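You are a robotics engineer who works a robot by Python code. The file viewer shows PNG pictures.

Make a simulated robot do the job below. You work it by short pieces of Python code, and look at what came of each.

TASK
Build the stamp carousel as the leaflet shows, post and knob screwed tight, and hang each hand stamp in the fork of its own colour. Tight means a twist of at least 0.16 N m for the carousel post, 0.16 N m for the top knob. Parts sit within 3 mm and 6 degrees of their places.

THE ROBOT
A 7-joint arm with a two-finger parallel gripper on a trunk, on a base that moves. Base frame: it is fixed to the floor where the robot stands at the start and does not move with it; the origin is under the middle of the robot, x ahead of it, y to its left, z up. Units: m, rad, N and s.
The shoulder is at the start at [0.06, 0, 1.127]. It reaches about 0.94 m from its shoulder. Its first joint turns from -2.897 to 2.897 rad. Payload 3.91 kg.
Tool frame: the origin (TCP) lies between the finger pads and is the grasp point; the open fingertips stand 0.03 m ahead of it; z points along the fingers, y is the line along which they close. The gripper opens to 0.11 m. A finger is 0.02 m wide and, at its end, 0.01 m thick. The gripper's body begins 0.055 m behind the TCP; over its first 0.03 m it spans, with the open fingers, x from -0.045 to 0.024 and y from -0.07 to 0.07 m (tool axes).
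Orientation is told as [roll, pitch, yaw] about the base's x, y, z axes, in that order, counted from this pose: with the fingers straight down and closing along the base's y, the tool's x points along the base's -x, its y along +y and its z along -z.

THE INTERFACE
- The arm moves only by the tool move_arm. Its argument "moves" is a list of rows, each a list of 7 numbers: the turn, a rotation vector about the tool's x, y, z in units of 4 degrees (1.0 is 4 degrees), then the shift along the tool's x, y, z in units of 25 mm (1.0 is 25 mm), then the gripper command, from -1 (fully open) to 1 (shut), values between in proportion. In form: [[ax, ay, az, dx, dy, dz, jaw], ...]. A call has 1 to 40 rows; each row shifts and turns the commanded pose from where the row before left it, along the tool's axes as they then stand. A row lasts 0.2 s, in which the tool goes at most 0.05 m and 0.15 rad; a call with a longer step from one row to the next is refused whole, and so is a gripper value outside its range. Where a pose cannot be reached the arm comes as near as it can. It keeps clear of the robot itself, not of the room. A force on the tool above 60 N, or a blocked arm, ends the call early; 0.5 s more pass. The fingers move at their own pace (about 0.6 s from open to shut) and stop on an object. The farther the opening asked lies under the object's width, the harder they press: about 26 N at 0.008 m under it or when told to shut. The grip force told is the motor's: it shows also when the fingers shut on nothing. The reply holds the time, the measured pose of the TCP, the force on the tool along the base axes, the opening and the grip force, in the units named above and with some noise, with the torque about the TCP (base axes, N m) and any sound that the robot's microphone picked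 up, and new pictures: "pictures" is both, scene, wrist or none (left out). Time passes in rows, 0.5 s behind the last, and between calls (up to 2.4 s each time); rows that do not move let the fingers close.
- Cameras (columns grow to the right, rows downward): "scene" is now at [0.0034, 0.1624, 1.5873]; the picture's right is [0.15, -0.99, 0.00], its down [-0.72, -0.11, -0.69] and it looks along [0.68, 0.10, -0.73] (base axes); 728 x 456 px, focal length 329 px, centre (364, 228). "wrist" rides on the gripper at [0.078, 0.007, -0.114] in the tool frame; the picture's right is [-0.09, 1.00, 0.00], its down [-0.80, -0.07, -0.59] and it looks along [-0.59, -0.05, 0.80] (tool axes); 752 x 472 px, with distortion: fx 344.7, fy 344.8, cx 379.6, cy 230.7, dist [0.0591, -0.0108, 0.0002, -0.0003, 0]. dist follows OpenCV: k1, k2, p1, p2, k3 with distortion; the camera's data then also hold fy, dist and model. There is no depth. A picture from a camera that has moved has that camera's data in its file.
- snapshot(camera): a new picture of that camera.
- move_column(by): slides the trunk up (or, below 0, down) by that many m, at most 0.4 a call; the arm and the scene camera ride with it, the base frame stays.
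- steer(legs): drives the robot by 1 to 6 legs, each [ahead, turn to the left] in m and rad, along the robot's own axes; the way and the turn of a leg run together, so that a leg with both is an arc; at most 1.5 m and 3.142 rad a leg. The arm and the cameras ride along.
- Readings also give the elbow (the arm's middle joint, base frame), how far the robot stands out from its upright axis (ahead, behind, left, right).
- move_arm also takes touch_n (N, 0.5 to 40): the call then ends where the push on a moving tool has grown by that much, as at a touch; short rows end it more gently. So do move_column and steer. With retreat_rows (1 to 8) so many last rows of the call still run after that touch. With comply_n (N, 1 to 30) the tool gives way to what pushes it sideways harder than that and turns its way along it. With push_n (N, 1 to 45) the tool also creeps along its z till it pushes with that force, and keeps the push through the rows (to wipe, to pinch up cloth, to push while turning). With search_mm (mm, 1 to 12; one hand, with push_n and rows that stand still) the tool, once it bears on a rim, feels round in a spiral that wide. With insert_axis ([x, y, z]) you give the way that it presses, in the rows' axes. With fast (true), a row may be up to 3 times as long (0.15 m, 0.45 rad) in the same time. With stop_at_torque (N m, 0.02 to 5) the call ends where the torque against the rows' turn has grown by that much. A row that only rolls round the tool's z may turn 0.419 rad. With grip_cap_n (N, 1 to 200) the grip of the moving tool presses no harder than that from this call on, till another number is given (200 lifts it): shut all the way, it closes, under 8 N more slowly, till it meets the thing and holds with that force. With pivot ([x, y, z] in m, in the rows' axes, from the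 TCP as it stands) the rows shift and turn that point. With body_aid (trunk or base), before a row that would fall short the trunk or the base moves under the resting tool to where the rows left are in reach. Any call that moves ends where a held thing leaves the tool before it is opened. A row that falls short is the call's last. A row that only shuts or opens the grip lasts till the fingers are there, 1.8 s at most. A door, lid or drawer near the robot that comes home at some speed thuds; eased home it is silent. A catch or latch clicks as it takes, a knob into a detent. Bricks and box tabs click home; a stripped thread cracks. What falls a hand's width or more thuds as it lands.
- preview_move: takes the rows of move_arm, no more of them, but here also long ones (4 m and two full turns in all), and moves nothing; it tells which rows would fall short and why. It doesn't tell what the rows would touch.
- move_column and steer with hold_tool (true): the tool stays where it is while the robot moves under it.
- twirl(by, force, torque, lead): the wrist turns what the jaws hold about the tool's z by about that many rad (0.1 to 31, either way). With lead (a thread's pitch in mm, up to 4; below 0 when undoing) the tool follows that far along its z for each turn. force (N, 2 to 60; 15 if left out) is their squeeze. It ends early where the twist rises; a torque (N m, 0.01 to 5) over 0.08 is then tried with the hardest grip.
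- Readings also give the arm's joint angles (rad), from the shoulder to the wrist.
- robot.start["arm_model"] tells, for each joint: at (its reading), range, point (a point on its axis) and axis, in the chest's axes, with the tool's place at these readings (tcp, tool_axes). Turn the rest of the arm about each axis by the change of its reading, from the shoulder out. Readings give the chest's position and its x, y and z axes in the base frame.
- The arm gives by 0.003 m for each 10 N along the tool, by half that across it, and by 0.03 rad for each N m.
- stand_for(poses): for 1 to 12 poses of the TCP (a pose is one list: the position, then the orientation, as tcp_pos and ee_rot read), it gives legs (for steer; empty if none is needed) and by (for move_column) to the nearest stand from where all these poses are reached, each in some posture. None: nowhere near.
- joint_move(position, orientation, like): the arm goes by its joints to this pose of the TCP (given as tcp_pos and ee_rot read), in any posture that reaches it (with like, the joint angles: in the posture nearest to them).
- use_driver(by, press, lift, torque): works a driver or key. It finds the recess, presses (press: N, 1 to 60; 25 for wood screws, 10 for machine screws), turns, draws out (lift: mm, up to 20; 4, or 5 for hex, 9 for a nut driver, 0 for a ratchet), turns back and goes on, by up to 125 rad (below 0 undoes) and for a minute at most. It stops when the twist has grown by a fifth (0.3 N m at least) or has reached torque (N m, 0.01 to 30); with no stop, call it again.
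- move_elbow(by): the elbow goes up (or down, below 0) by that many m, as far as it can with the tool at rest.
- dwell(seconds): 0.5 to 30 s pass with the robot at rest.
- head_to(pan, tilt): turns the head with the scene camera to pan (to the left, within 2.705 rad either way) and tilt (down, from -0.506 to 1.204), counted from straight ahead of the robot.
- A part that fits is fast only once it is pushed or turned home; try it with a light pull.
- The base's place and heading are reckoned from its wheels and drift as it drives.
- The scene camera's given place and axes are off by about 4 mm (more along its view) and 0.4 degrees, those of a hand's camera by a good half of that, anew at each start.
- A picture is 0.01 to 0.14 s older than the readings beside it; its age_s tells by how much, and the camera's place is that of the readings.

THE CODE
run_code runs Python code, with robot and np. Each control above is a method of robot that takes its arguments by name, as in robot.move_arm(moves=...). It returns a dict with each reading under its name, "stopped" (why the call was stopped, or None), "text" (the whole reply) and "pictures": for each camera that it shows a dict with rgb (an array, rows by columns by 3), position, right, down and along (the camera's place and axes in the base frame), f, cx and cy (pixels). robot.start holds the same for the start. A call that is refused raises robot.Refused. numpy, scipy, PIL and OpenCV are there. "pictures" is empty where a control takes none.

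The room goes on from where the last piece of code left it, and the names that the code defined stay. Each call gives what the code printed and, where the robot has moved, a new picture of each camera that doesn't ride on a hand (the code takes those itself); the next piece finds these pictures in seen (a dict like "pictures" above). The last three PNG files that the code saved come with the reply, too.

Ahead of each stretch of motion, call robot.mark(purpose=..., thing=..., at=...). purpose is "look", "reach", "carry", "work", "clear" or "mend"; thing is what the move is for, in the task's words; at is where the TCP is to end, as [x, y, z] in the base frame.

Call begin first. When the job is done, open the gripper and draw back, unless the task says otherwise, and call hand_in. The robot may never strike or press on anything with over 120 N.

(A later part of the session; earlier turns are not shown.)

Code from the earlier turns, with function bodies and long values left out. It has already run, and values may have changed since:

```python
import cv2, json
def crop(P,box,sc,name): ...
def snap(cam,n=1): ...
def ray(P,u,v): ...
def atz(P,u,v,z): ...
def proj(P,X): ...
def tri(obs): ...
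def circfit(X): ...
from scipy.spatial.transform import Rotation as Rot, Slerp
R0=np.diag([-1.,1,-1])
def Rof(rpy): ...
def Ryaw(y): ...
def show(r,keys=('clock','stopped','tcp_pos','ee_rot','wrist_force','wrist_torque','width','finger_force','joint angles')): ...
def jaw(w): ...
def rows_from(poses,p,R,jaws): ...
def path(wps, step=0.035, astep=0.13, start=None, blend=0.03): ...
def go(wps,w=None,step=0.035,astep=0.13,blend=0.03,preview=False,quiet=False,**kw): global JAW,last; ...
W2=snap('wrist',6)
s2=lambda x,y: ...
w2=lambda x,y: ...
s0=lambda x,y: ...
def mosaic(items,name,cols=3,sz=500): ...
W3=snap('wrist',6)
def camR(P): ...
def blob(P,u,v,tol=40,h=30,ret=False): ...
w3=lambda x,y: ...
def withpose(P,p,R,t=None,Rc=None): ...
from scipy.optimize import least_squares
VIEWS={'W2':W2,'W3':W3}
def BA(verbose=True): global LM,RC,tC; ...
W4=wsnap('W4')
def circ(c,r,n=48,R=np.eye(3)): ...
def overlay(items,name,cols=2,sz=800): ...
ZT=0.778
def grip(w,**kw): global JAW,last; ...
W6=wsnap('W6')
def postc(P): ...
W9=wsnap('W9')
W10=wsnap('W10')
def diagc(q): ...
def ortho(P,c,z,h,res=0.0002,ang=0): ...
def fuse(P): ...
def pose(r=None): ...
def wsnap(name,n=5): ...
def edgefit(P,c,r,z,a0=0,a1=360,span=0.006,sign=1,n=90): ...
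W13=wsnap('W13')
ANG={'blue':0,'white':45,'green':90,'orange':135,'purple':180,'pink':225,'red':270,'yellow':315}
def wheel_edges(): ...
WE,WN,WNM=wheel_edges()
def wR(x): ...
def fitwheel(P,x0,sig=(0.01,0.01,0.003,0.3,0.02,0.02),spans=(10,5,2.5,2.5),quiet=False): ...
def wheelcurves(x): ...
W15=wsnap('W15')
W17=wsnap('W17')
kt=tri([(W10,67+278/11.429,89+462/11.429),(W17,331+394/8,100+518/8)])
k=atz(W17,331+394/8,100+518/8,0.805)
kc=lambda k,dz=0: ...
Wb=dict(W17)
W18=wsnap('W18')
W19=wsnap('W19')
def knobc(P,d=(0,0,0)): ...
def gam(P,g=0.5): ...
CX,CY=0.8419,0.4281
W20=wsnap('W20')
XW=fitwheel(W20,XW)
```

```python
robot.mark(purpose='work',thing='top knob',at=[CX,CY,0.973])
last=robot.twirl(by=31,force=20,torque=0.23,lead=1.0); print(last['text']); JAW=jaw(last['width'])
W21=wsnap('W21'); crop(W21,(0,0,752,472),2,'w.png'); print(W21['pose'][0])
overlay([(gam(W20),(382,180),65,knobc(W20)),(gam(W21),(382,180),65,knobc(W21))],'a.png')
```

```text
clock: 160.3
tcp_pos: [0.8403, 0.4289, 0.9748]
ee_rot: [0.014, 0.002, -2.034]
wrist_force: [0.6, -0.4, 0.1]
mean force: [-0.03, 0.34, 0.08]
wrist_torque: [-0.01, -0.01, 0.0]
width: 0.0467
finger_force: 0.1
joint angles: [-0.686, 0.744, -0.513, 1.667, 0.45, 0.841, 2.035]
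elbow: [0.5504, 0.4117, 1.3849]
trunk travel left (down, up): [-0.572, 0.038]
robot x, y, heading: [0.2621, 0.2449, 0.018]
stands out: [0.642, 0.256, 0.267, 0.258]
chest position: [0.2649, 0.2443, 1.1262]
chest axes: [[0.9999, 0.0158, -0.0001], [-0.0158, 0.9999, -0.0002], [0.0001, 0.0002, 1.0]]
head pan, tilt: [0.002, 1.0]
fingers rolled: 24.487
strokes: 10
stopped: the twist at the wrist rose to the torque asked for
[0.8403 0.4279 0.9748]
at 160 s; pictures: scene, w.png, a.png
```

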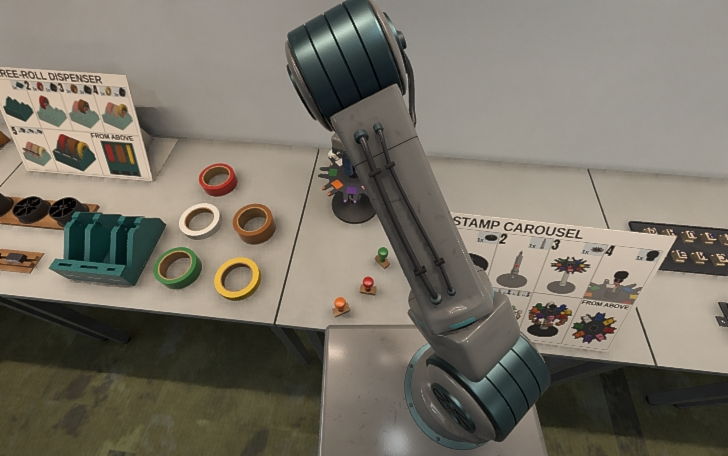

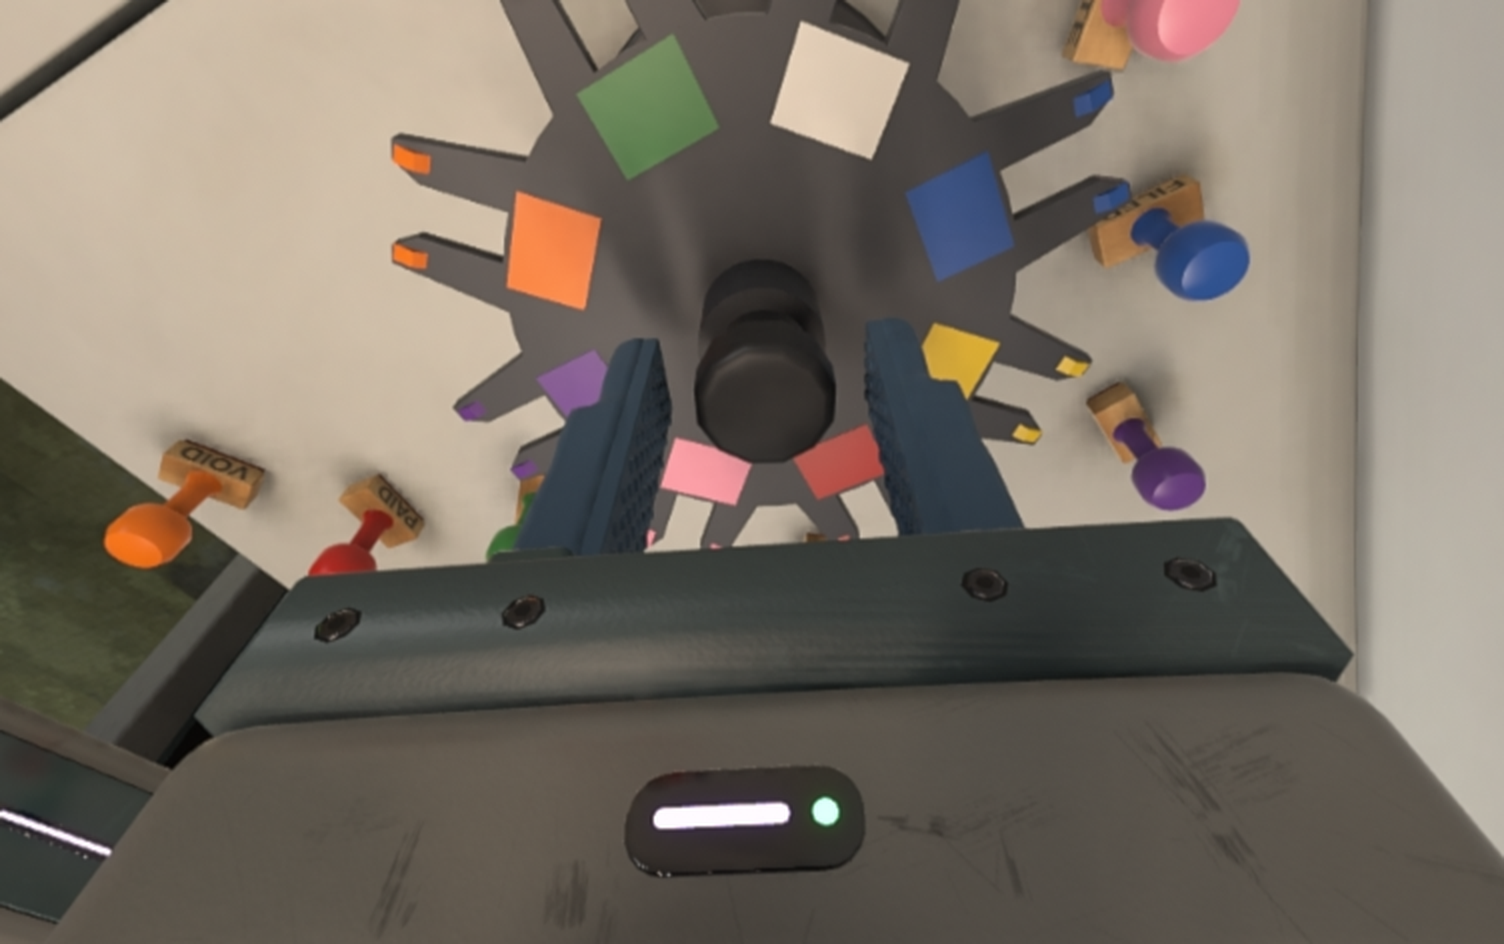

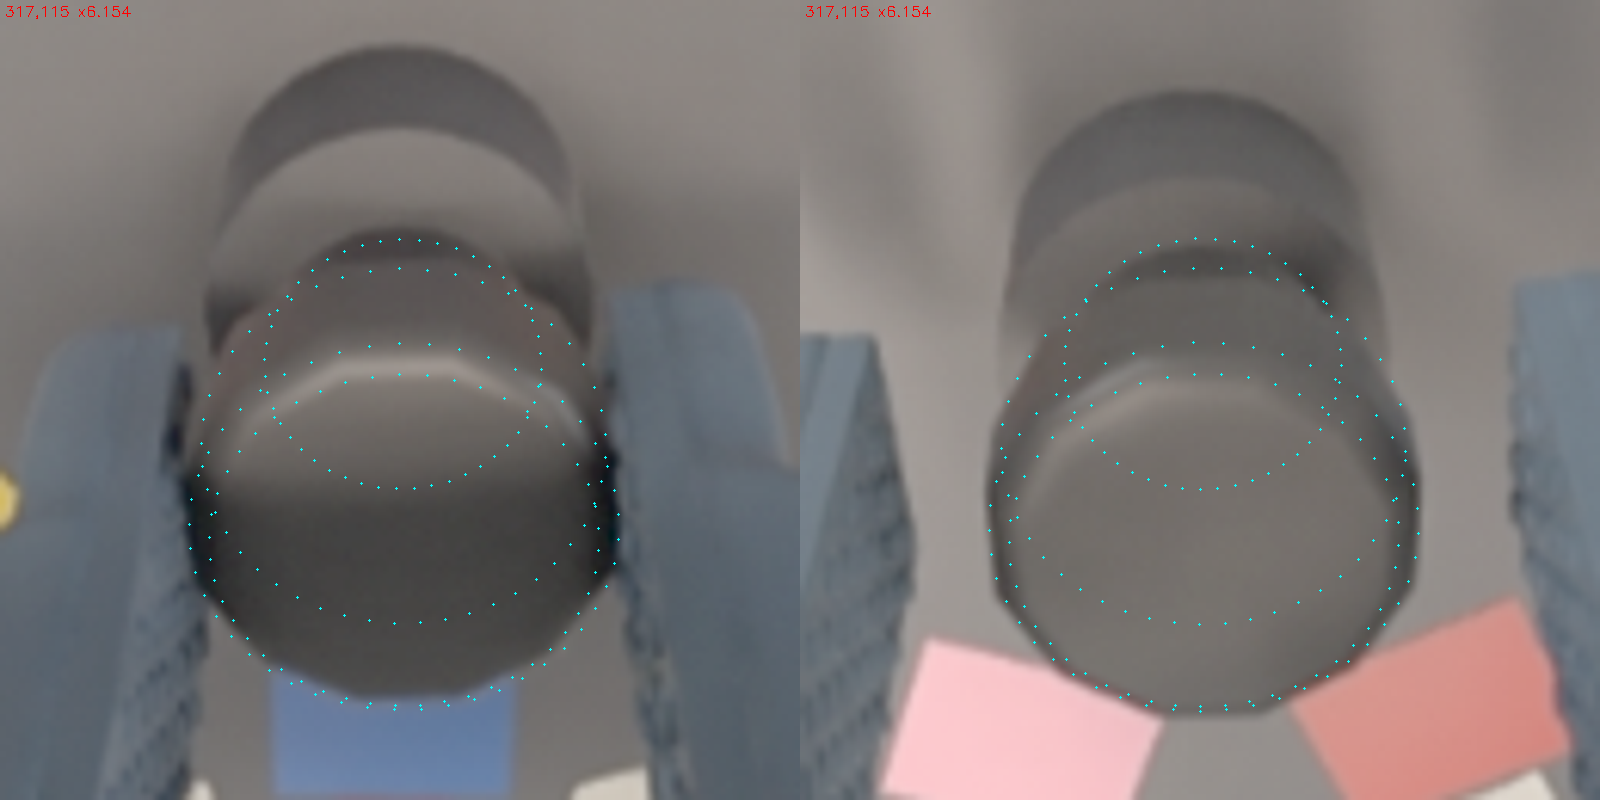

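```python
XW=fitwheel(W21,XW,spans=(14,8,4,2.5,2.5))
t9=lambda x,y:(W9,590+x/4.2857,80+y/4.2857); t10=lambda x,y:(W10,535+x/6.6667,55+y/6.6667); t4=lambda x,y:(W4,45+x/5.4545,188+y/5.4545)
print('blue top',tri([t9(464,404),t10(452,392)]))
for a,b in [((57,268),(78,290)),((362,127),(403,118)),((79,366),(116,416)),((17,240),(46,268))]: print(tri([t9(*a),t10(*b)]))
print('green top',tri([(W4,377/2,245/2),(W17,28/2,590/2)]))
SH=dict(H=0.068,hb=0.042,R=0.015,rt=0.011,rb=0.011,L=0.0225,Wd=0.009,zb0=0.002,zb1=0.014,rn=0.0055)
from scipy.spatial import ConvexHull
AA=np.linspace(0,2*np.pi,72,endpoint=False); SS=np.linspace(-1,1,15)
def headpts(s):
    z=(s['H']+s['hb'])/2+SS*(s['H']-s['hb'])/2; r=s['R']-np.where(SS>0,s['R']-s['rt'],s['R']-s['rb'])*SS**2
    return np.stack([np.outer(r,np.cos(AA)),np.outer(r,np.sin(AA)),np.outer(z,np.ones(72))],-1).reshape(-1,3)
def neckpts(s): return np.vstack([circ([0,0,z],r,72) for z,r in [(s['zb1']+0.007,s['rn']),(s['hb'],s['rn'])]])
def blockpts(s): return np.array([[a*s['L'],b*s['Wd'],z] for a in(-1,1) for b in(-1,1) for z in (s['zb0'],s['zb1'])])
PARTS=(headpts,neckpts,blockpts)
def place(X,x): return X@wR(x).T+x[:3]
def inpoly(poly,uv,m): 
    poly=poly.astype(np.float32); return np.array([cv2.pointPolygonTest(poly,(float(u),float(v)),True)>-m for u,v in uv])
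def hull(uv): return uv[ConvexHull(uv).vertices]
def handmask(P):
    if 'dist' not in P: return []
    PT=withpose(P,np.zeros(3),np.eye(3)); w=P.get('width',0.11)/2
    return [np.array([[0,472],[95,352],[150,286],[620,256],[752,400],[752,472]],float)]+[hull(proj(PT,[[a,s*(w+t),z] for a in(-0.01,0.01) for t,z in[(0,0.03),(0.01,0.03),(0.015,0.008),(0.02,-0.05),(0,-0.05)]])) for s in(-1,1)]
def samples(P,x,s):
    out=[]; occ=handmask(P)
    for pi,fn in enumerate(PARTS):
        uv=proj(P,place(fn(s),x)); hv=ConvexHull(uv).vertices; pts=uv[hv]; nx=np.roll(pts,-1,0); ln=np.linalg.norm(nx-pts,axis=1); cum=np.r_[0,np.cumsum(ln)]
        d=np.linspace(0,cum[-1],60,endpoint=False)+0.3; j=np.clip(np.searchsorted(cum,d)-1,0,len(hv)-1); f=(d-cum[j])/ln[j]
        q=pts[j]+(nx-pts)[j]*f[:,None]; t=(nx-pts)[j]/ln[j,None]; n=np.c_[t[:,1],-t[:,0]]; i0=hv[j]; i1=np.roll(hv,-1)[j]
        ok=(q[:,0]>4)&(q[:,1]>4)&(q[:,0]<P['rgb'].shape[1]-4)&(q[:,1]<P['rgb'].shape[0]-4)
        if pi==1: ok&=(i0//72!=i1//72)
        if pi==2: ok&=(f>0.1)&(f<0.9)
        for o in occ: ok&=~inpoly(o,q,2)
        occ=occ+[pts]
        if pi==1: occ.append(hull(proj(P,place(np.vstack([circ([0,0,s['zb1']],0.008),circ([0,0,s['zb1']+0.008],s['rn'])]),x))))
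        out.append((pi,i0[ok],i1[ok],f[ok],q[ok],n[ok]))
    return out
def lab(P):
    if 'lab' not in P: P['lab']=cv2.cvtColor(P['rgb'].astype(np.float32)/255,cv2.COLOR_RGB2Lab)*np.float32([0.8,1,1])
    return P['lab']
def search(P,q,n,sp):
    s=np.arange(-sp-1,sp+1.01,0.25); g=(q[:,None]+n[:,None]*s[None,:,None]-.5).astype(np.float32); C=cv2.remap(lab(P),g[...,0],g[...,1],cv2.INTER_LINEAR,borderMode=cv2.BORDER_REPLICATE)
    G=np.linalg.norm(C[:,8:]-C[:,:-8],axis=2); s=s[4:-4]; i=(G*np.exp(-0.5*(s/(1.2*sp))**2)).argmax(1); gi=G[np.arange(len(i)),i]
    wgt=np.maximum(G-0.6*gi[:,None],0)*(abs(s[None]-s[i][:,None])<1.3)+1e-9
    return q+n*((wgt*s).sum(1)/wgt.sum(1))[:,None],gi>3
def corr(P,x,s,sp):
    cs=[]
    for pi,i0,i1,f,q,n in samples(P,x,s):
        if len(q)==0: continue
        tg,ok=search(P,q,n,sp); cs.append((pi,i0[ok],i1[ok],f[ok],tg[ok],n[ok]))
    return cs
def resid(P,x,s,cs):
    r=[np.zeros(0)]
    for pi,i0,i1,f,tg,n in cs:
        if len(i0)==0: continue
        X=PARTS[pi](s); a=proj(P,place(X[i0],x)); b=proj(P,place(X[i1],x)); r.append(((a+(b-a)*f[:,None]-tg)*n).sum(1)/0.5)
    return np.concatenate(r)
def fitstamp(Ps,x0,sig=(0.02,0.02,0.0003,1,1e-4,1e-4),spans=(7,5,3,2,2),quiet=False):
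    x0=np.array(x0,float); x=x0.copy(); sig=np.array(sig); Ps=Ps if isinstance(Ps,list) else [Ps]
    for sp in spans:
        C=[corr(P,x,SH,sp) for P in Ps]; fs=max(1,sp*0.7)
        def f(y):
            r=np.concatenate([resid(P,y,SH,c) for P,c in zip(Ps,C)]); return np.r_[np.sign(r)*fs*np.sqrt(np.log1p((r/fs)**2)),(y-x0)/sig*2]
        r=least_squares(f,x,x_scale=np.minimum(sig,[.001,.001,.001,.03,.03,.03])); x=r.x
    if not quiet: print('stamp',x[:3],np.degrees(x[3:]).round(1),'n',len(r.fun)-6,'inl',(abs(r.fun[:-6])<1.3).sum())
    return x
def stampcurves(P,x):
    out=[]
    for pi,i0,i1,f,q,n in samples(P,x,SH):
        X=PARTS[pi](SH)
        if len(f): out.append(place(X[i0]+(X[i1]-X[i0])*f[:,None],x))
    return out
def sitem(P,x,m=0.045):
    c=place(np.array([[0,0,0.037]]),x)[0]; d=(c-P['position'])@P['along']; return (P,c,int(m*P['f']/d*np.linalg.norm(c-P['position'])/d),stampcurves(P,x))
for k_,w_ in dict(W2=.11,W3=.08,W4=.055,W5=.0255,W6=.0255,W7=.0255,W8=.041,W9=.041,W10=.06,W11=.06,W12=.031,W13=.031,W14=.031,W15=.031,W16=.0555,W17=.0555,W18=.03,W19=.03,W20=.03,W21=.047).items(): VIEWS[k_]['width']=w_
def init(h,a,b):
    p=atz(*s2(*h),0.834); d=atz(*s2(*b),0.79)-atz(*s2(*a),0.79); return np.array([p[0],p[1],ZT,np.arctan2(d[1],d[0]),0,0])
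ST={'white':init((255,86),(243,170),(283,125)),'pink':init((427,97),(398,147),(456,178)),'blue':init((596,114),(589,200),(596,150)),'purple':init((800,165),(748,228),(826,222)),'yellow':init((846,475),(798,505),(862,553)),'green':init((558,675),(520,700),(586,752)),'red':init((470,852),(420,887),(518,897)),'orange':init((301,977),(263,1032),(352,995))}
for k_,x in ST.items(): print(k_,x[:2],np.degrees(x[3]))
```

```text
wheel [0.8394 0.4268 0.914 ] [-4.6908  0.1534 -0.0529] n 190 inl 179
blue top (array([0.9711, 0.3267, 0.8429]), [array([-0.4,  0.3]), array([ 0.2, -0.3])])
(array([0.9521, 0.3379, 0.793 ]), [array([-0.2,  0.2]), array([ 0.2, -0.2])])
(array([0.9914, 0.3347, 0.7928]), [array([-0.4,  0.4]), array([ 0.3, -0.3])])
(array([0.9511, 0.3177, 0.7911]), [array([-0.3,  0.2]), array([ 0.2, -0.2])])
(array([0.9527, 0.3364, 0.7789]), [array([-0.2,  0.2]), array([ 0.1, -0.2])])
green top (array([0.6515, 0.3508, 0.8408]), [array([2. , 1.7]), array([-2.8, -1.1])])
white [1.0017 0.5063] -30.213492533501835
pink [0.9954 0.4167] -124.69512863665888
blue [0.9848 0.3295] -7.247563365790746
purple [0.9512 0.2274] -83.26726527186322
yellow [0.7621 0.2217] -133.5246147603968
green [0.657  0.3535] -131.0917226218692
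red [0.5755 0.3901] -95.19491565496489
orange [0.5222 0.4552] -65.56453267244223
at 160 s; pictures: none, as the robot has not moved
```

```python
for k_,x in ST.items(): x[0]-=np.interp(x[0],[0.52,0.657,0.762,0.985],[0.005,0.007,0.0095,0.0125]); x[1]-=0.002
SH.update(H=0.065,hb=0.040,L=0.02,Wd=0.0092)
SV={'blue':[W9,W10,W21],'purple':[W6,W15,W10,W21],'yellow':[W3,W4,W2],'green':[W4,W17,W3],'orange':[W9,W10,W21],'red':[W17,W10,W21],'white':[W13,W6],'pink':[W9,W21,W10]}
use=[('blue',W9),('blue',W10),('purple',W6),('purple',W15),('purple',W21),('yellow',W3),('yellow',W4),('green',W4),('green',W17),('orange',W9),('white',W13),('red',W17)]
xs=[fitstamp(P,ST[k_],quiet=True) for k_,P in use]; keys=list(SH)
for sp in (3,2,1.5):
    C=[corr(P,x,SH,sp) for (k_,P),x in zip(use,xs)]
    def un(y): return dict(zip(keys,y[:len(keys)])),[np.r_[v,0,0] for v in y[len(keys):].reshape(-1,4)]
    def f(y):
        s,X=un(y); return np.concatenate([resid(P,x,s,c) for (k_,P),x,c in zip(use,X,C)]+[[(x[2]-ZT)/0.0005 for x in X]*5,[(s['zb0']-0.002)/1e-5]])
    r=least_squares(f,np.r_[[SH[k_] for k_ in keys],np.array(xs)[:,:4].ravel()],loss='soft_l1',x_scale='jac',max_nfev=25); SH,xs=un(r.x)
print({k_:round(v*1000,2) for k_,v in SH.items()})
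for (k_,P),x in zip(use,xs): print(k_,x[:3],np.degrees(x[3]).round(1))
overlay([sitem(P,x) for (k_,P),x in zip(use,xs)],'a.png',cols=4,sz=480)
```

```text
{'H': np.float64(65.38), 'hb': np.float64(42.05), 'R': np.float64(13.48), 'rt': np.float64(10.95), 'rb': np.float64(8.6), 'L': np.float64(19.5), 'Wd': np.float64(9.55), 'zb0': np.float64(2.0), 'zb1': np.float64(15.52), 'rn': np.float64(5.29)}
blue [0.9709 0.327  0.7779] -5.4
blue [0.9707 0.3268 0.778 ] -4.3
purple [0.9391 0.2265 0.7778] -83.4
purple [0.9392 0.228  0.7779] -83.3
purple [0.9381 0.2265 0.778 ] -83.9
yellow [0.7521 0.2203 0.7778] -108.6
yellow [0.7506 0.2225 0.7783] -137.2
green [0.6498 0.3516 0.7781] -137.0
green [0.6505 0.352  0.7775] -137.8
orange [0.5205 0.4527 0.7789] -65.7
white [0.9896 0.4995 0.7783] -20.8
red [0.5701 0.3892 0.7778] -99.5
at 160 s; pictures: a.png
```

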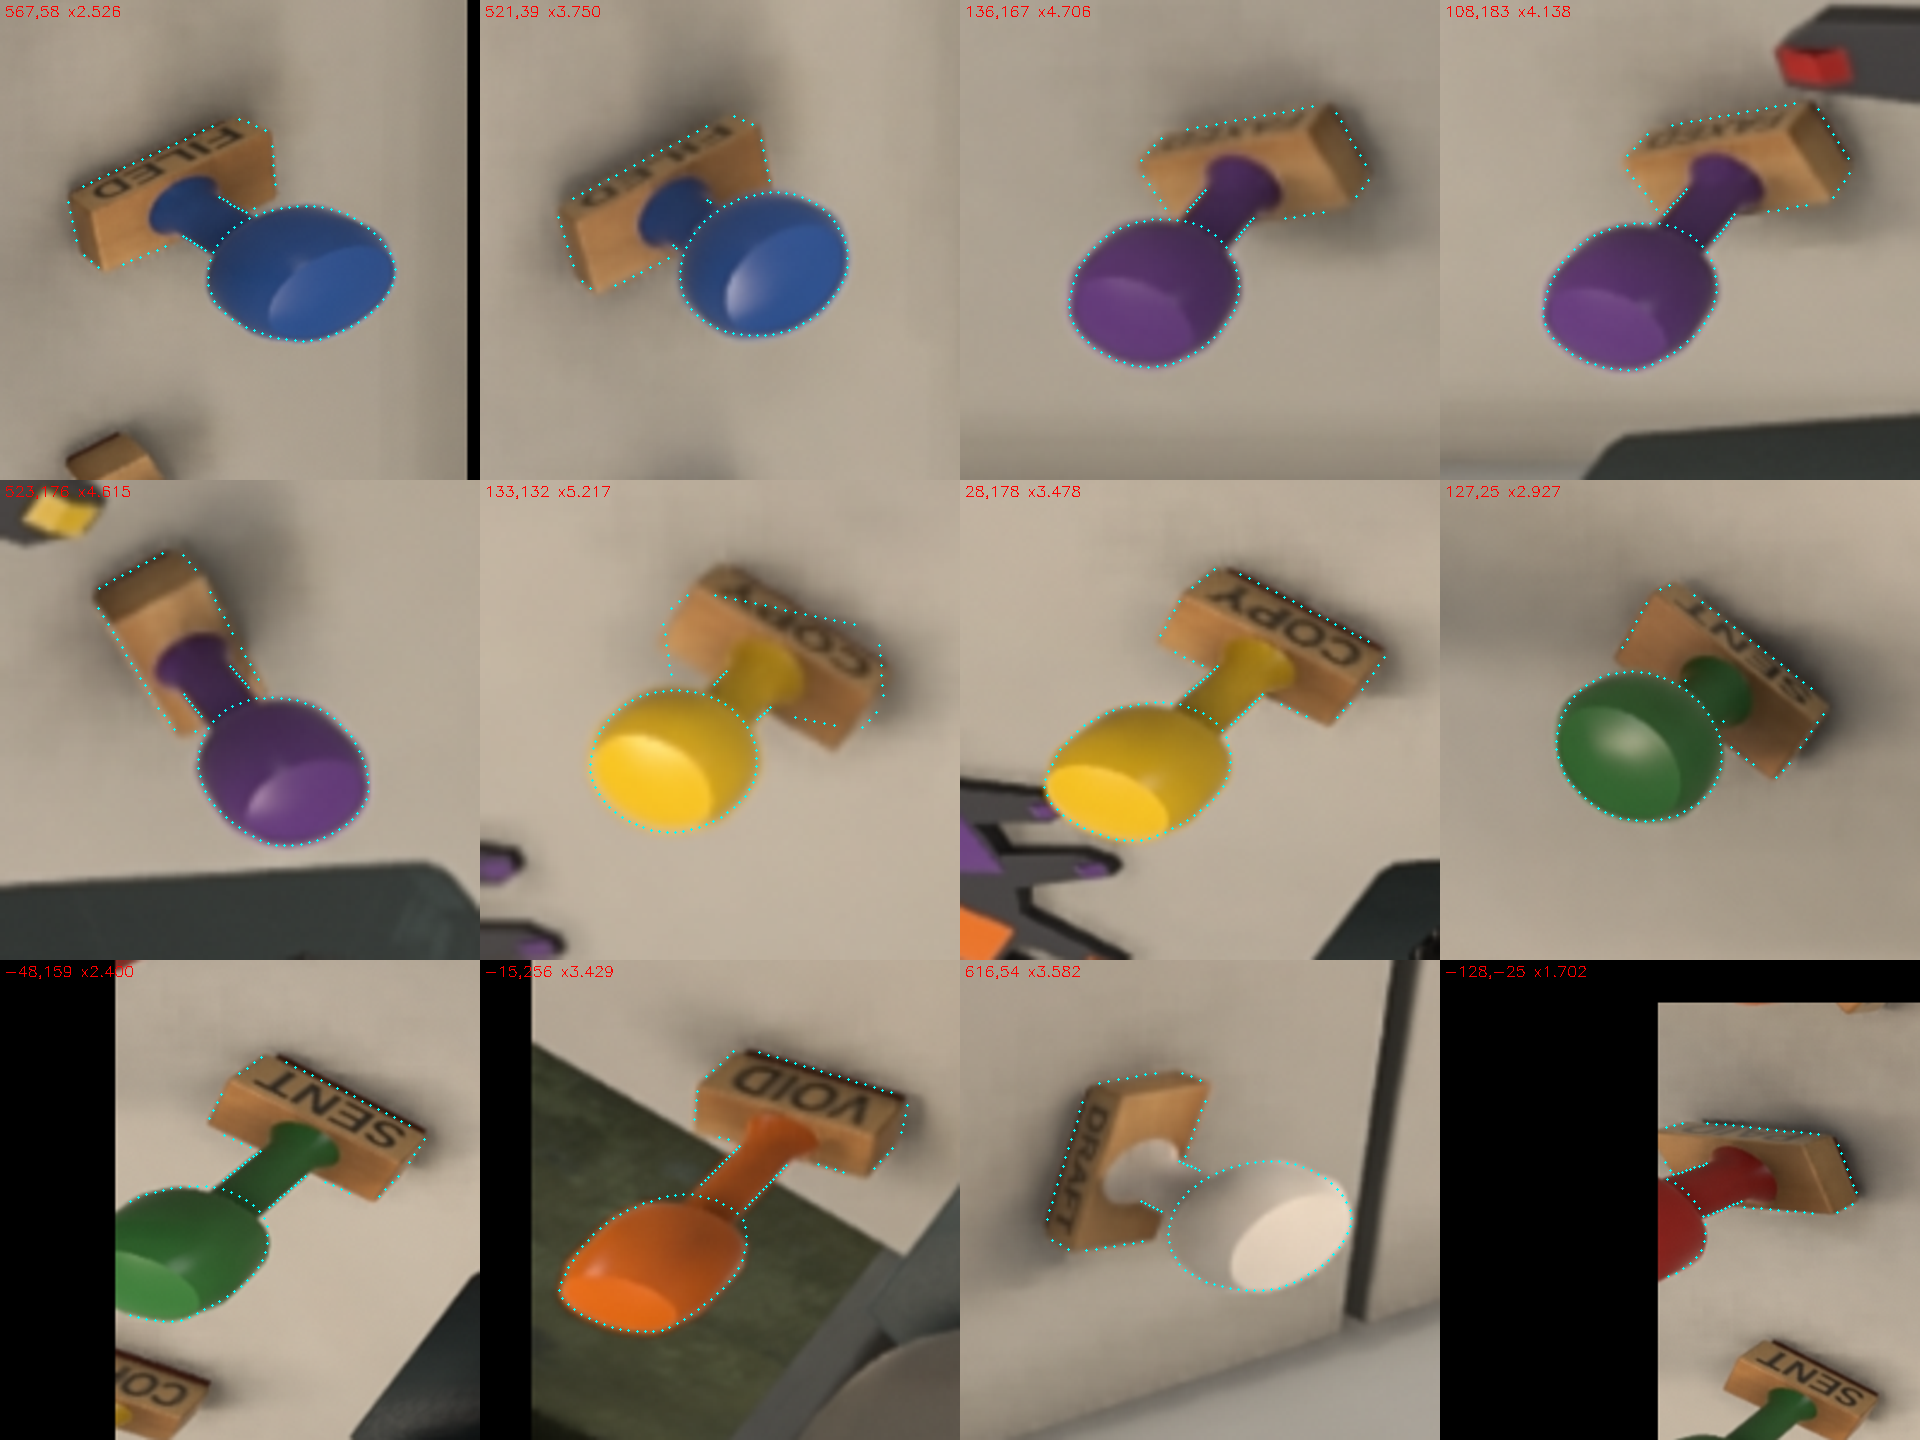

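```python
for (k_,P),x in zip(use,xs): ST[k_]=np.r_[x[:2],ZT,x[3],0,0]
ST['pink']=fitstamp([W9,W21,W10],ST['pink'])
print('wall',[atz(P,u/2,v/2,ZT)[:2] for P,u,v in [(W6,100,553),(W6,500,553),(W6,1350,556),(W10,1350,50),(W10,1385,560),(W13,1460,308)]])
def info(P): P['width']=last['width']; return P
NV=[30]
def look(n=4):
    NV[0]+=1; return info(wsnap('V%d'%NV[0],n))
D=np.radians; ZG=ZT+0.077
x=ST['pink']
robot.mark(purpose='reach',thing='pink hand stamp',at=[x[0],x[1],ZG])
p,R=pose()
wp=[([p[0],p[1],1.025],None),([0.92,0.42,1.03],Ryaw(D(-50))),([x[0],x[1],1.0],Ryaw(D(-8))),([x[0],x[1],0.905],Ryaw(D(-5)))]
go(wp,step=0.04,astep=0.145,blend=0.02,preview=True)
for k_,y in [('pink',-5),('white',26),('orange',178),('red',130)]:
    s_=ST[k_]; print(k_,robot.preview_move(moves=rows_from([(np.array([0.75,0.42,1.03]),Ryaw(0)),(np.array([s_[0],s_[1],1.0]) if s_[0]>0.8 else np.array([0.65,0.45,0.95]),Ryaw(D(y))),(np.array([s_[0],s_[1],0.905]),Ryaw(D(y))),(np.array([s_[0],s_[1],ZG]),Ryaw(D(y)))],p,R,[JAW]*4))['text'])
```

```text
stamp [0.9811 0.4123 0.7778] [-130.4    0.    -0. ] n 114 inl 89
wall [array([1.031 , 0.0017]), array([1.0547, 0.2406]), array([1.1014, 0.7655]), array([1.0556, 0.3267]), array([1.0238, 0.0059]), array([1.0777, 0.5573])]
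18 every row is in reach
pink every row is in reach
white every row is in reach
orange every row is in reach
red every row is in reach
at 160 s; pictures: scene
```

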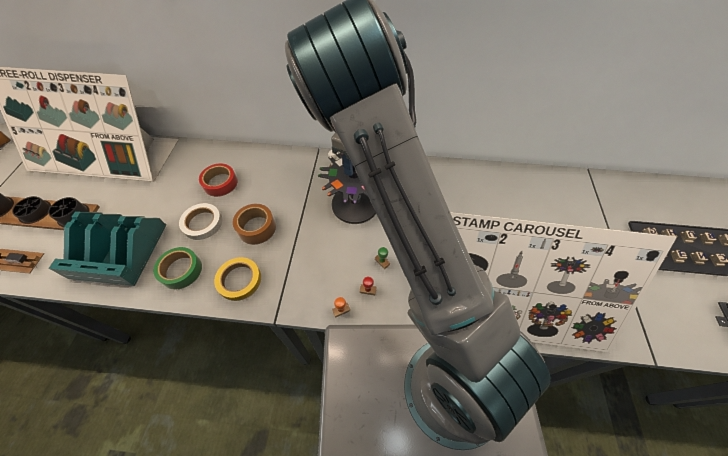

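```python
def boxp(x,y,z,d=0.008):
    g=[np.linspace(a,b,max(2,int(abs(b-a)/d)+1)) for a,b in(x,y,z)]; return np.stack(np.meshgrid(*g),-1).reshape(-1,3)
BODY=np.vstack([boxp((-.047,.032),(-.073,.073),(-.055,-.13)),boxp((.06,.105),(-.02,.035),(-.10,-.15))]+[circ([0,0,z],0.055,24) for z in np.linspace(-.13,-.26,6)])
def handp(w): return np.vstack([BODY]+[boxp((-.01,.01),(s*w/2,s*(w/2+t)),z,0.005) for s in(-1,1) for t,z in[(.01,(.01,.03)),(.018,(-.055,.01))]])
HELD=np.vstack([circ([0,0,z],0.022,24) for z in(0.077,0.069,0.061)]+[circ([0,0,z],0.0135,24) for z in (0.012,0.023,0.035)])
hung=set()
def fork(k,x=None,r=0.074):
    x=XW if x is None else x; a=D(ANG[k]); return place(np.array([[r*np.cos(a),r*np.sin(a),0]]),x)[0]
def dcyl(X,c,r,z0,z1): return np.hypot(np.maximum(np.hypot(X[:,0]-c[0],X[:,1]-c[1])-r,0),np.maximum(np.maximum(z0-X[:,2],X[:,2]-z1),0)).min()
def dbox(X,lo,hi): return np.linalg.norm(np.maximum(np.maximum(np.array(lo)-X,X-np.array(hi)),0),axis=1).min()
def clear(ps,w,k=None,held=False):
    H=handp(w); H=np.vstack([H,HELD]) if held else H; p0=pose()[0]; Xs=[]
    for p,R in ps: Xs+=[H@R.T+p,H@R.T+(p+p0)/2]; p0=p
    X=np.vstack(Xs); d={'wall':(1.027+0.09*X[:,1]-X[:,0]).min(),'wheel':dcyl(X,XW,0.094,0.908,0.917),'knob':dcyl(X,XW,0.016,0.8,0.961),'leaflet':dbox(X,(0.43,-0.2,0.7),(0.64,0.255,1.055)),'platform':dbox(X,(0.1,0.11,0.9),(0.432,0.47,0.97))}
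    for n,x in ST.items():
        if n!=k: d[n]=dcyl(X,fork(n),0.0135,0.912,0.939) if n in hung else dcyl(X,x,0.0135,ZT,0.844)
    print('clearance mm',{n:int(v*1000) for n,v in d.items() if v<0.045}); return min(d.values())
def sgo(wp,k,held=False,w=None,need=0.006,step=0.04,astep=0.145,blend=0.02,**kw):
    ps=path(wp,step,astep,blend=blend); c=clear(ps,w or last['width'],k,held); assert c>=need,'too near'
    t=robot.preview_move(moves=rows_from(ps,*pose(),[JAW]*len(ps))[:40])['text']; assert t.startswith('every row'),t
    r=go(wp,w=w,step=step,astep=astep,blend=blend,**kw); assert not r['stopped']; return r
sgo(wp,'pink',w=0.05,need=0.005)
V=look(); ST['pink']=fitstamp(V,ST['pink']); print(V['pose'][0]); overlay([sitem(V,ST['pink'])],'a.png',cols=1); crop(V,(0,0,752,472),1.5,'w.png')
```

```text
clearance mm {'wall': 28, 'wheel': 37, 'knob': 8}
{'clock': 164.4, 'stopped': None, 'tcp_pos': [0.9815, 0.4132, 0.9052], 'ee_rot': [-0.002, 0.001, -0.082], 'wrist_force': [0.6, -0.1, 0.9], 'wrist_torque': [0.02, -0.05, 0.01], 'width': 0.0505, 'finger_force': 0.0, 'joint angles': [-0.267, 1.119, -0.072, 0.998, 0.075, 1.028, 0.295]}
["joints allow a turn about the tool's z of: [2.967, -3.665]"]
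stamp [0.9847 0.4121 0.778 ] [-131.1   -0.    -0. ] n 94 inl 64
[0.9812 0.4123 0.9053]
at 164 s; pictures: scene, a.png, w.png
```

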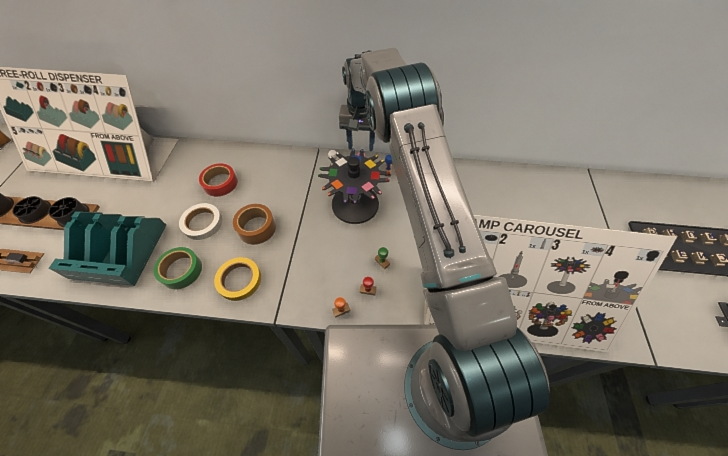

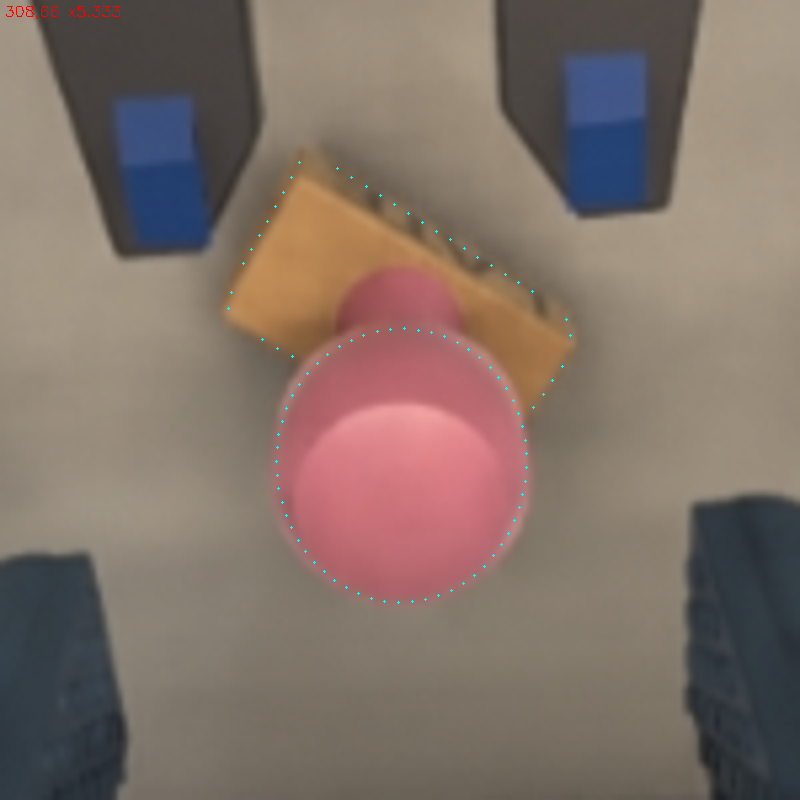

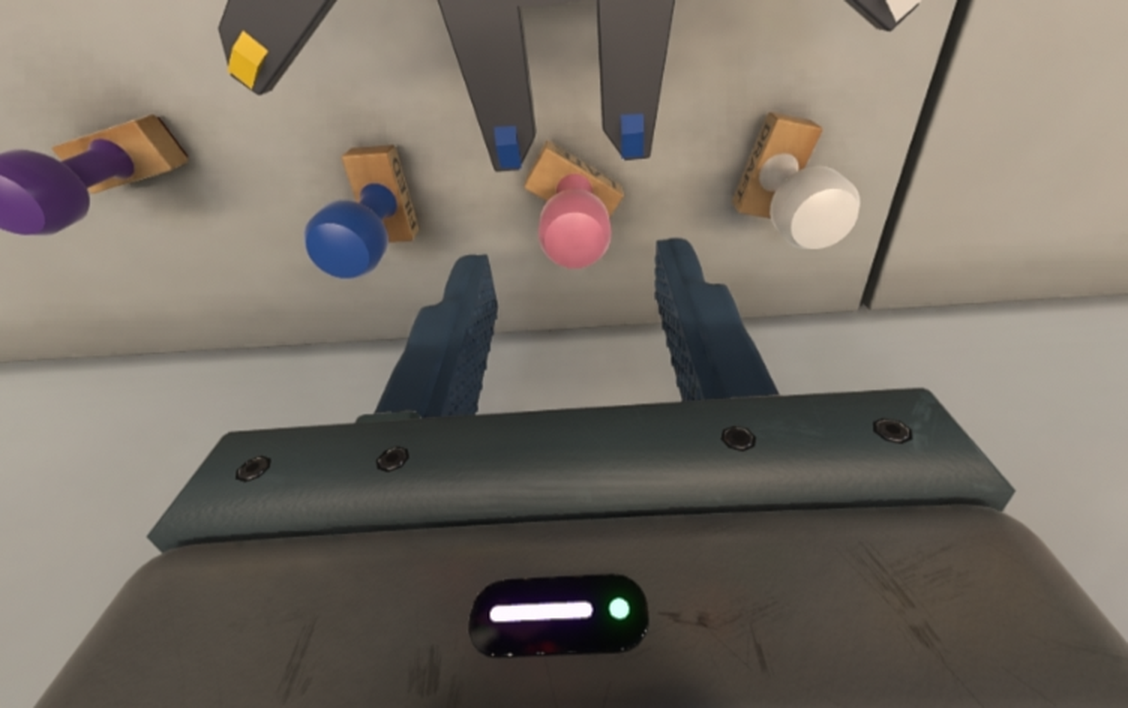

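```python
for k_ in ('white','blue','purple'): ST[k_]=fitstamp(V,ST[k_])
def to_x(p,R):
    z=R[:,2]; ax=np.cross([0,0,1],z); rv=ax/max(np.linalg.norm(ax),1e-12)*np.arccos(np.clip(z[2],-1,1)); Z=Rot.from_rotvec(rv).as_matrix().T@R
    return np.array([*p,np.arctan2(Z[1,0],Z[0,0]),rv[0],rv[1]])
def rel(P,x): p,R=P['pose']; return R.T@(x[:3]-p),R.T@wR(x)
def absx(P,h): p,R=P['pose']; return to_x(p+R@h[0],R@h[1])
def yawof(R): return np.degrees(Rot.from_matrix(R@R0).as_euler('xyz')[2])
ZN=0.036
def showh(h): print('in hand: neck',(h[0]+h[1][:,2]*ZN)*1000,'tilt',np.degrees(h[1][:2,2]).round(1),'head',np.degrees(np.arctan2(h[1][1,0],h[1][0,0])).round(1))
def pick(k,yaw):
    global H,VG
    x=ST[k]; sgo([([x[0],x[1],ZG],Ryaw(D(yaw)))],k,w=0.04,step=0.025,quiet=True)
    V=look(3); x=fitstamp(V,x,sig=(.01,.01,.0006,1,1e-4,1e-4)); h=rel(V,x); showh(h)
    grip(0); assert 0.02<last['width']<0.03
    VG=look(); h[0][1]=0; x=fitstamp(VG,absx(VG,h),sig=(.005,.005,.0005,.3,.02,.02)); H=rel(VG,x); showh(H); return x
def polar(a,r,z): return [XW[0]+r*np.cos(D(a)),XW[1]+r*np.sin(D(a)),z]
def target(k,r,lift,yaw):
    # TCP pose that puts the held stamp's neck at radius r in fork k, block tangential
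    R=Ryaw(D(yaw)); b=R@H[1][:,0]; e=(XW[3]+D(ANG[k])+np.pi/2-np.arctan2(b[1],b[0])+np.pi/2)%np.pi-np.pi/2
    R=Ryaw(D(yaw)+e); n=fork(k,r=r)+[0,0,lift-(0.0405-ZN)]
    return n-R@(H[0]+H[1][:,2]*ZN),R
x=pick('pink',-5)
XW[2]=0.9133
pt,Rt=target('pink',0.12,0.007,75); print(pt,yawof(Rt))
overlay([sitem(VG,x)],'a.png',cols=1)
p,R=pose()
wp=[([p[0],p[1],0.935],None),(polar(-30,0.145,0.965),Ryaw(D(3))),(polar(-60,0.145,0.965),Ryaw(D(24))),(polar(-90,0.145,0.962),Ryaw(D(45))),(polar(-120,0.145,0.96),Ryaw(D(66))),(pt,Rt)]
robot.mark(purpose='carry',thing='pink hand stamp',at=target('pink',0.074,0,75)[0].tolist())
sgo(wp,'pink',held=True)
V=look(); XW=fitwheel(V,XW); xh=fitstamp(V,absx(V,H),sig=(.002,.002,.0005,.1,.02,.02),spans=(3,2,2)); showh(rel(V,xh))
overlay([sitem(V,xh),(V,(376,180),230,wheelcurves(XW))],'b.png')
```

```text
stamp [0.9914 0.5    0.7781] [-20.  -0.  -0.] n 95 inl 57
stamp [0.9743 0.3254 0.7782] [-3.9  0.   0. ] n 102 inl 88
stamp [0.9408 0.2238 0.7781] [-84.4  -0.    0. ] n 95 inl 81
clearance mm {'wall': 24, 'wheel': 19, 'knob': 24, 'white': 36, 'blue': 35}
["joints allow a turn about the tool's z of: [2.967, -3.665]"]
stamp [0.9829 0.4124 0.7781] [-130.2   -0.    -0. ] n 95 inl 56
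in hand: neck [ 1.4277 -0.397  39.4071] tilt [ 0.1 -0.1] head -54.9
{'clock': 166.1, 'stopped': None, 'tcp_pos': [0.9847, 0.4129, 0.8537], 'ee_rot': [-0.002, 0.001, -0.089], 'wrist_force': [0.3, -0.3, 1.3], 'wrist_torque': [-0.03, -0.02, 0.02], 'width': 0.0253, 'finger_force': 26.4, 'joint angles': [-0.264, 1.218, -0.07, 0.944, 0.079, 0.984, 0.302]}
stamp [0.9856 0.4117 0.7788] [-124.2   -1.    -2.8] n 64 inl 37
in hand: neck [ 0.9917 -0.177  39.003 ] tilt [2.9 0.6] head -60.9
[0.7481 0.3502 0.9545] 69.41175634895154
clearance mm {'wall': 24, 'wheel': 9, 'knob': 25, 'leaflet': 39, 'white': 44, 'blue': 36}
{'clock': 169.4, 'stopped': None, 'tcp_pos': [0.7466, 0.3489, 0.9553], 'ee_rot': [0.003, -0.005, 1.209], 'wrist_force': [-0.2, 0.0, 0.1], 'wrist_torque': [0.02, 0.01, -0.02], 'width': 0.0253, 'finger_force': 26.2, 'joint angles': [-0.019, 0.527, 0.244, 2.079, -0.22, 0.559, -0.775]}
["joints allow a turn about the tool's z of: [4.887, -2.967]"]
wheel [0.8405 0.4282 0.911 ] [-5.4637 -2.9274  0.4149] n 49 inl 34
stamp [0.7474 0.3497 0.8797] [-48.6   2.3  -1.3] n 64 inl 49
in hand: neck [ 1.6746 -0.1832 38.399 ] tilt [2.3 0.5] head -62.2
at 169 s; pictures: scene, a.png, b.png
```

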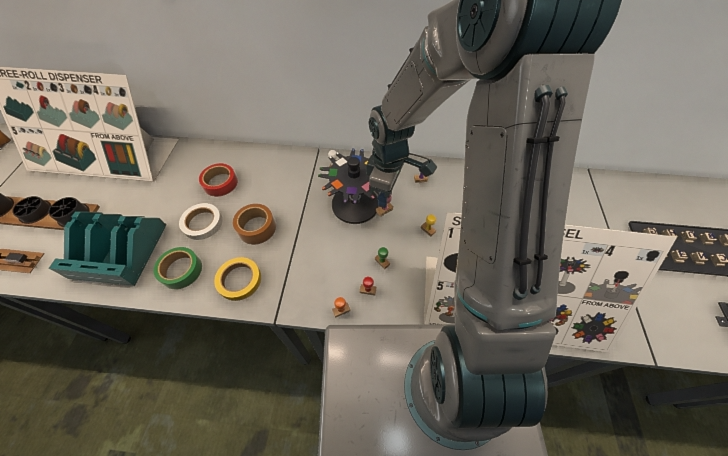

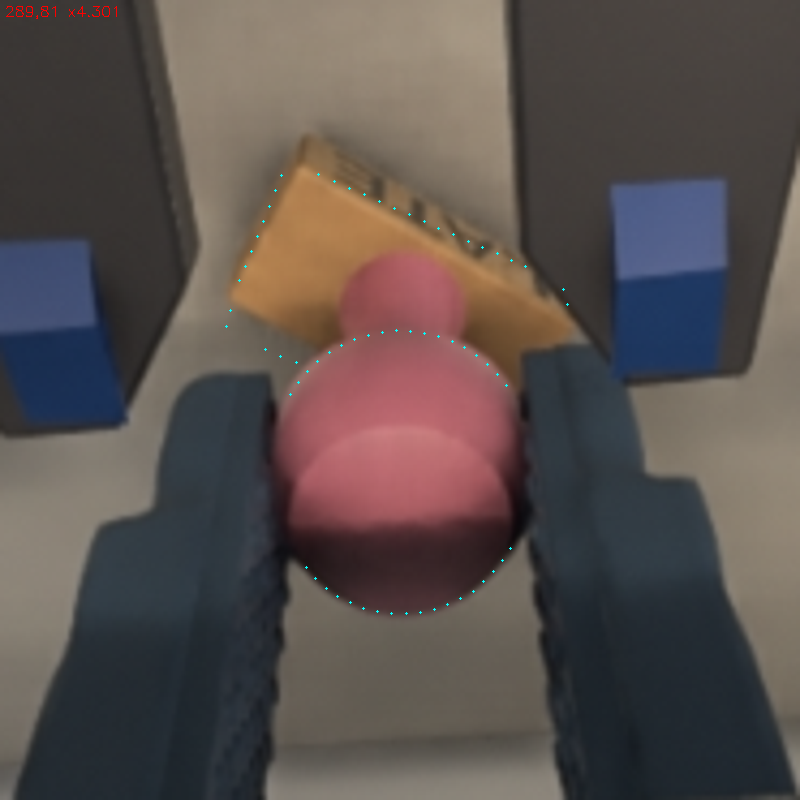

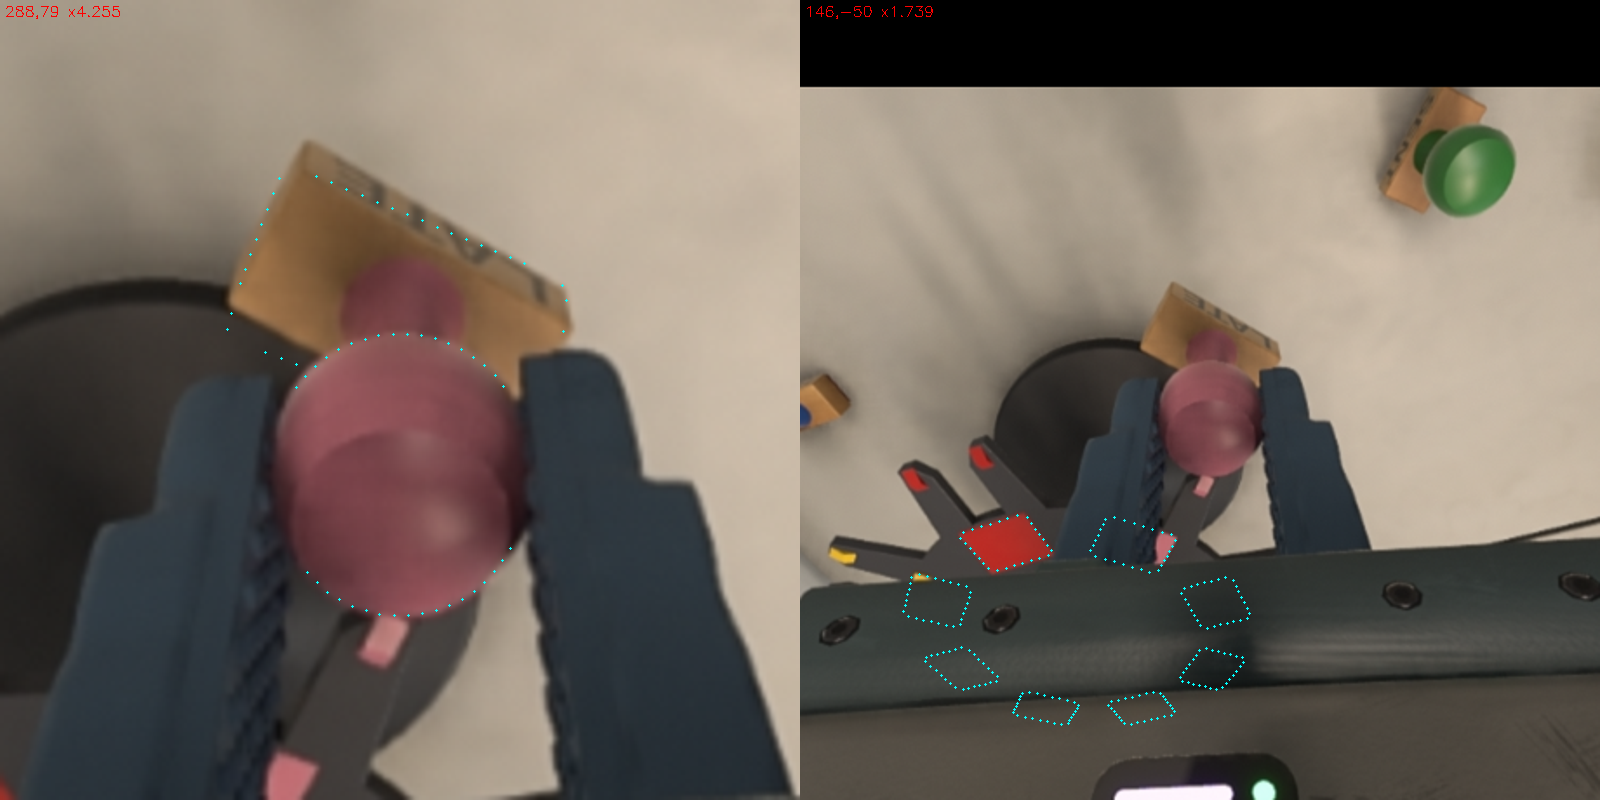

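```python
def wood(P):
    if 'wood' not in P:
        f=P['rgb'].astype(np.float32); P['wood']=np.clip(((f[...,0]-f[...,2])/(f[...,0]+f[...,2]+8)-0.13)/0.17,0,1)
    return P['wood']
def search1(img,q,n,sp,thr,cond=None):
    s=np.arange(-sp-3,sp+3.01,0.25); g=(q[:,None]+n[:,None]*s[None,:,None]-.5).astype(np.float32); C=cv2.remap(img,g[...,0],g[...,1],cv2.INTER_LINEAR,borderMode=cv2.BORDER_REPLICATE)
    G=C[:,6:-18]-C[:,18:-6]; s=s[12:-12]
    if cond: G=G*cond(C[:,:-24],C[:,24:])
    i=G.argmax(1); gi=G.max(1); wgt=np.maximum(G-0.6*gi[:,None],0)*(abs(s[None]-s[i][:,None])<1.8)+1e-9
    return q+n*((wgt*s).sum(1)/wgt.sum(1))[:,None],gi>thr
def corr(P,x,s,sp):
    cs=[]
    for pi,i0,i1,f,q,n in samples(P,x,s):
        if len(q)==0: continue
        tg,ok=search(P,q,n,sp) if pi<2 else search1(wood(P),q,n,sp,0.25,lambda a,b:b<0.3); cs.append((pi,i0[ok],i1[ok],f[ok],tg[ok],n[ok]))
    return cs
PE=[];PN=[]
for k_,a in ANG.items():
    Rz=Rot.from_euler('z',D(a)).as_matrix()
    for sg in(-1,1):
        poly=np.array([(0.0675,0.0065),(0.0867,0.0065),(0.0933,0.0105),(0.0933,0.0153),(0.0645,0.0197)])
        for (A_,B_),m in zip(zip(poly[:-1],poly[1:]),(5,2,2,6)):
            t=(B_-A_)/np.linalg.norm(B_-A_)
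            for f_ in (np.arange(m)+1)/(m+1): q=A_+(B_-A_)*f_; PE.append(Rz@[q[0],sg*q[1],-0.0003]); PN.append(Rz@[t[1],-sg*t[0],0])
PE=np.array(PE);PN=np.array(PN)
def occl(P,extra=()):
    o=handmask(P)+[hull(proj(P,np.vstack([circ([XW[0],XW[1],z],0.017) for z in(0.913,0.961)])))]
    for x in list(extra)+[ST[n] for n in hung]: o.append(hull(proj(P,place(headpts(SH),x))))
    return o
def normals(P,X,N):
    uv=proj(P,X); tt=proj(P,X+np.cross(N,[0,0,1])*1e-4)-uv; n=np.c_[-tt[:,1],tt[:,0]]; n/=np.linalg.norm(n,axis=1)[:,None]
    return uv,n*np.sign(((proj(P,X+N*1e-4)-uv)*n).sum(1))[:,None]
def fitwheel2(P,x0,extra=(),sig=(0.002,0.002,0.001,0.1,0.006,0.006),spans=(8,4,2,2),quiet=False):
    x0=np.array(x0,float); x=x0.copy(); Vv=P['rgb'].max(2).astype(np.float32); occ=occl(P,extra)
    for sp in spans:
        face=((P['position']-place(PE,x))*(PN@wR(x).T)).sum(1)>0; E=np.vstack([WE,PE-np.outer(face,[0,0,0.004])]); N=np.vstack([WN,PN]); X=place(E,x)
        uv,n=normals(P,X,N@wR(x).T); ok=(uv[:,0]>4)&(uv[:,0]<748)&(uv[:,1]>4)&(uv[:,1]<468)&((X-P['position'])@P['along']>0.02)
        for o in occ: ok&=~inpoly(o,np.clip(uv,-1e4,1e4),3)
        m=len(WE); t1,o1=search1(Vv,uv[:m],n[:m],sp,12,lambda a,b:b<135); t2,o2=search1(-Vv,uv[m:],n[m:],sp,30,lambda a,b:(a>-130)&(b<-115))
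        tg=np.vstack([t1,t2]); ok&=np.r_[o1,o2]; fs=max(1,sp*.6)
        def f(y):
            r=((proj(P,place(E[ok],y))-tg[ok])*n[ok]).sum(1)/0.5; return np.r_[np.sign(r)*fs*np.sqrt(np.log1p((r/fs)**2)),(y-x0)/np.array(sig)*3]
        r=least_squares(f,x,x_scale=0.001); x=r.x
    P['wc']=[place(E[ok],x)]
    if not quiet: print('wheel',x[:3],np.degrees(x[3:]).round(2),'n',ok.sum(),'inl',(abs(r.fun[:-6])<1.3).sum())
    return x
XW=np.array([0.8402,0.4272,0.9133,D(-4.7),0,0])
_=fitwheel2(W21,XW)
h0=(np.array([0.0014,0,0.0754]),Ryaw(D(-5)).T@Rot.from_euler('z',D(-130.5)).as_matrix())
x=fitstamp(VG,absx(VG,h0),sig=(.003,.003,.0005,.2,.01,.01),spans=(4,3,2,2)); H=rel(VG,x); showh(H)
xh=fitstamp(V,absx(V,H),sig=(.002,.002,.0005,.1,.02,.02),spans=(4,3,2,2)); showh(rel(V,xh))
xw=fitwheel2(V,XW,[xh])
overlay([sitem(VG,x),sitem(V,xh),(V,(290,230),140,V['wc']),(W21,(376,150),200,W21['wc'])],'b.png')
```

```text
wheel [0.8394 0.4269 0.9139] [-4.7   0.14 -0.04] n 287 inl 265
stamp [0.9832 0.4126 0.7788] [-130.9   -0.1   -0.5] n 67 inl 64
in hand: neck [ 1.9392  0.0963 38.9904] tilt [ 0.6 -0. ] head -54.2
stamp [0.7464 0.3489 0.8796] [-56.4   1.5  -0.3] n 66 inl 63
in hand: neck [ 2.0063  0.0317 38.4449] tilt [ 1.1 -0.2] head -54.3
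wheel [0.8405 0.4282 0.9136] [-5.36 -0.02  0.05] n 52 inl 50
at 169 s; pictures: b.png
```

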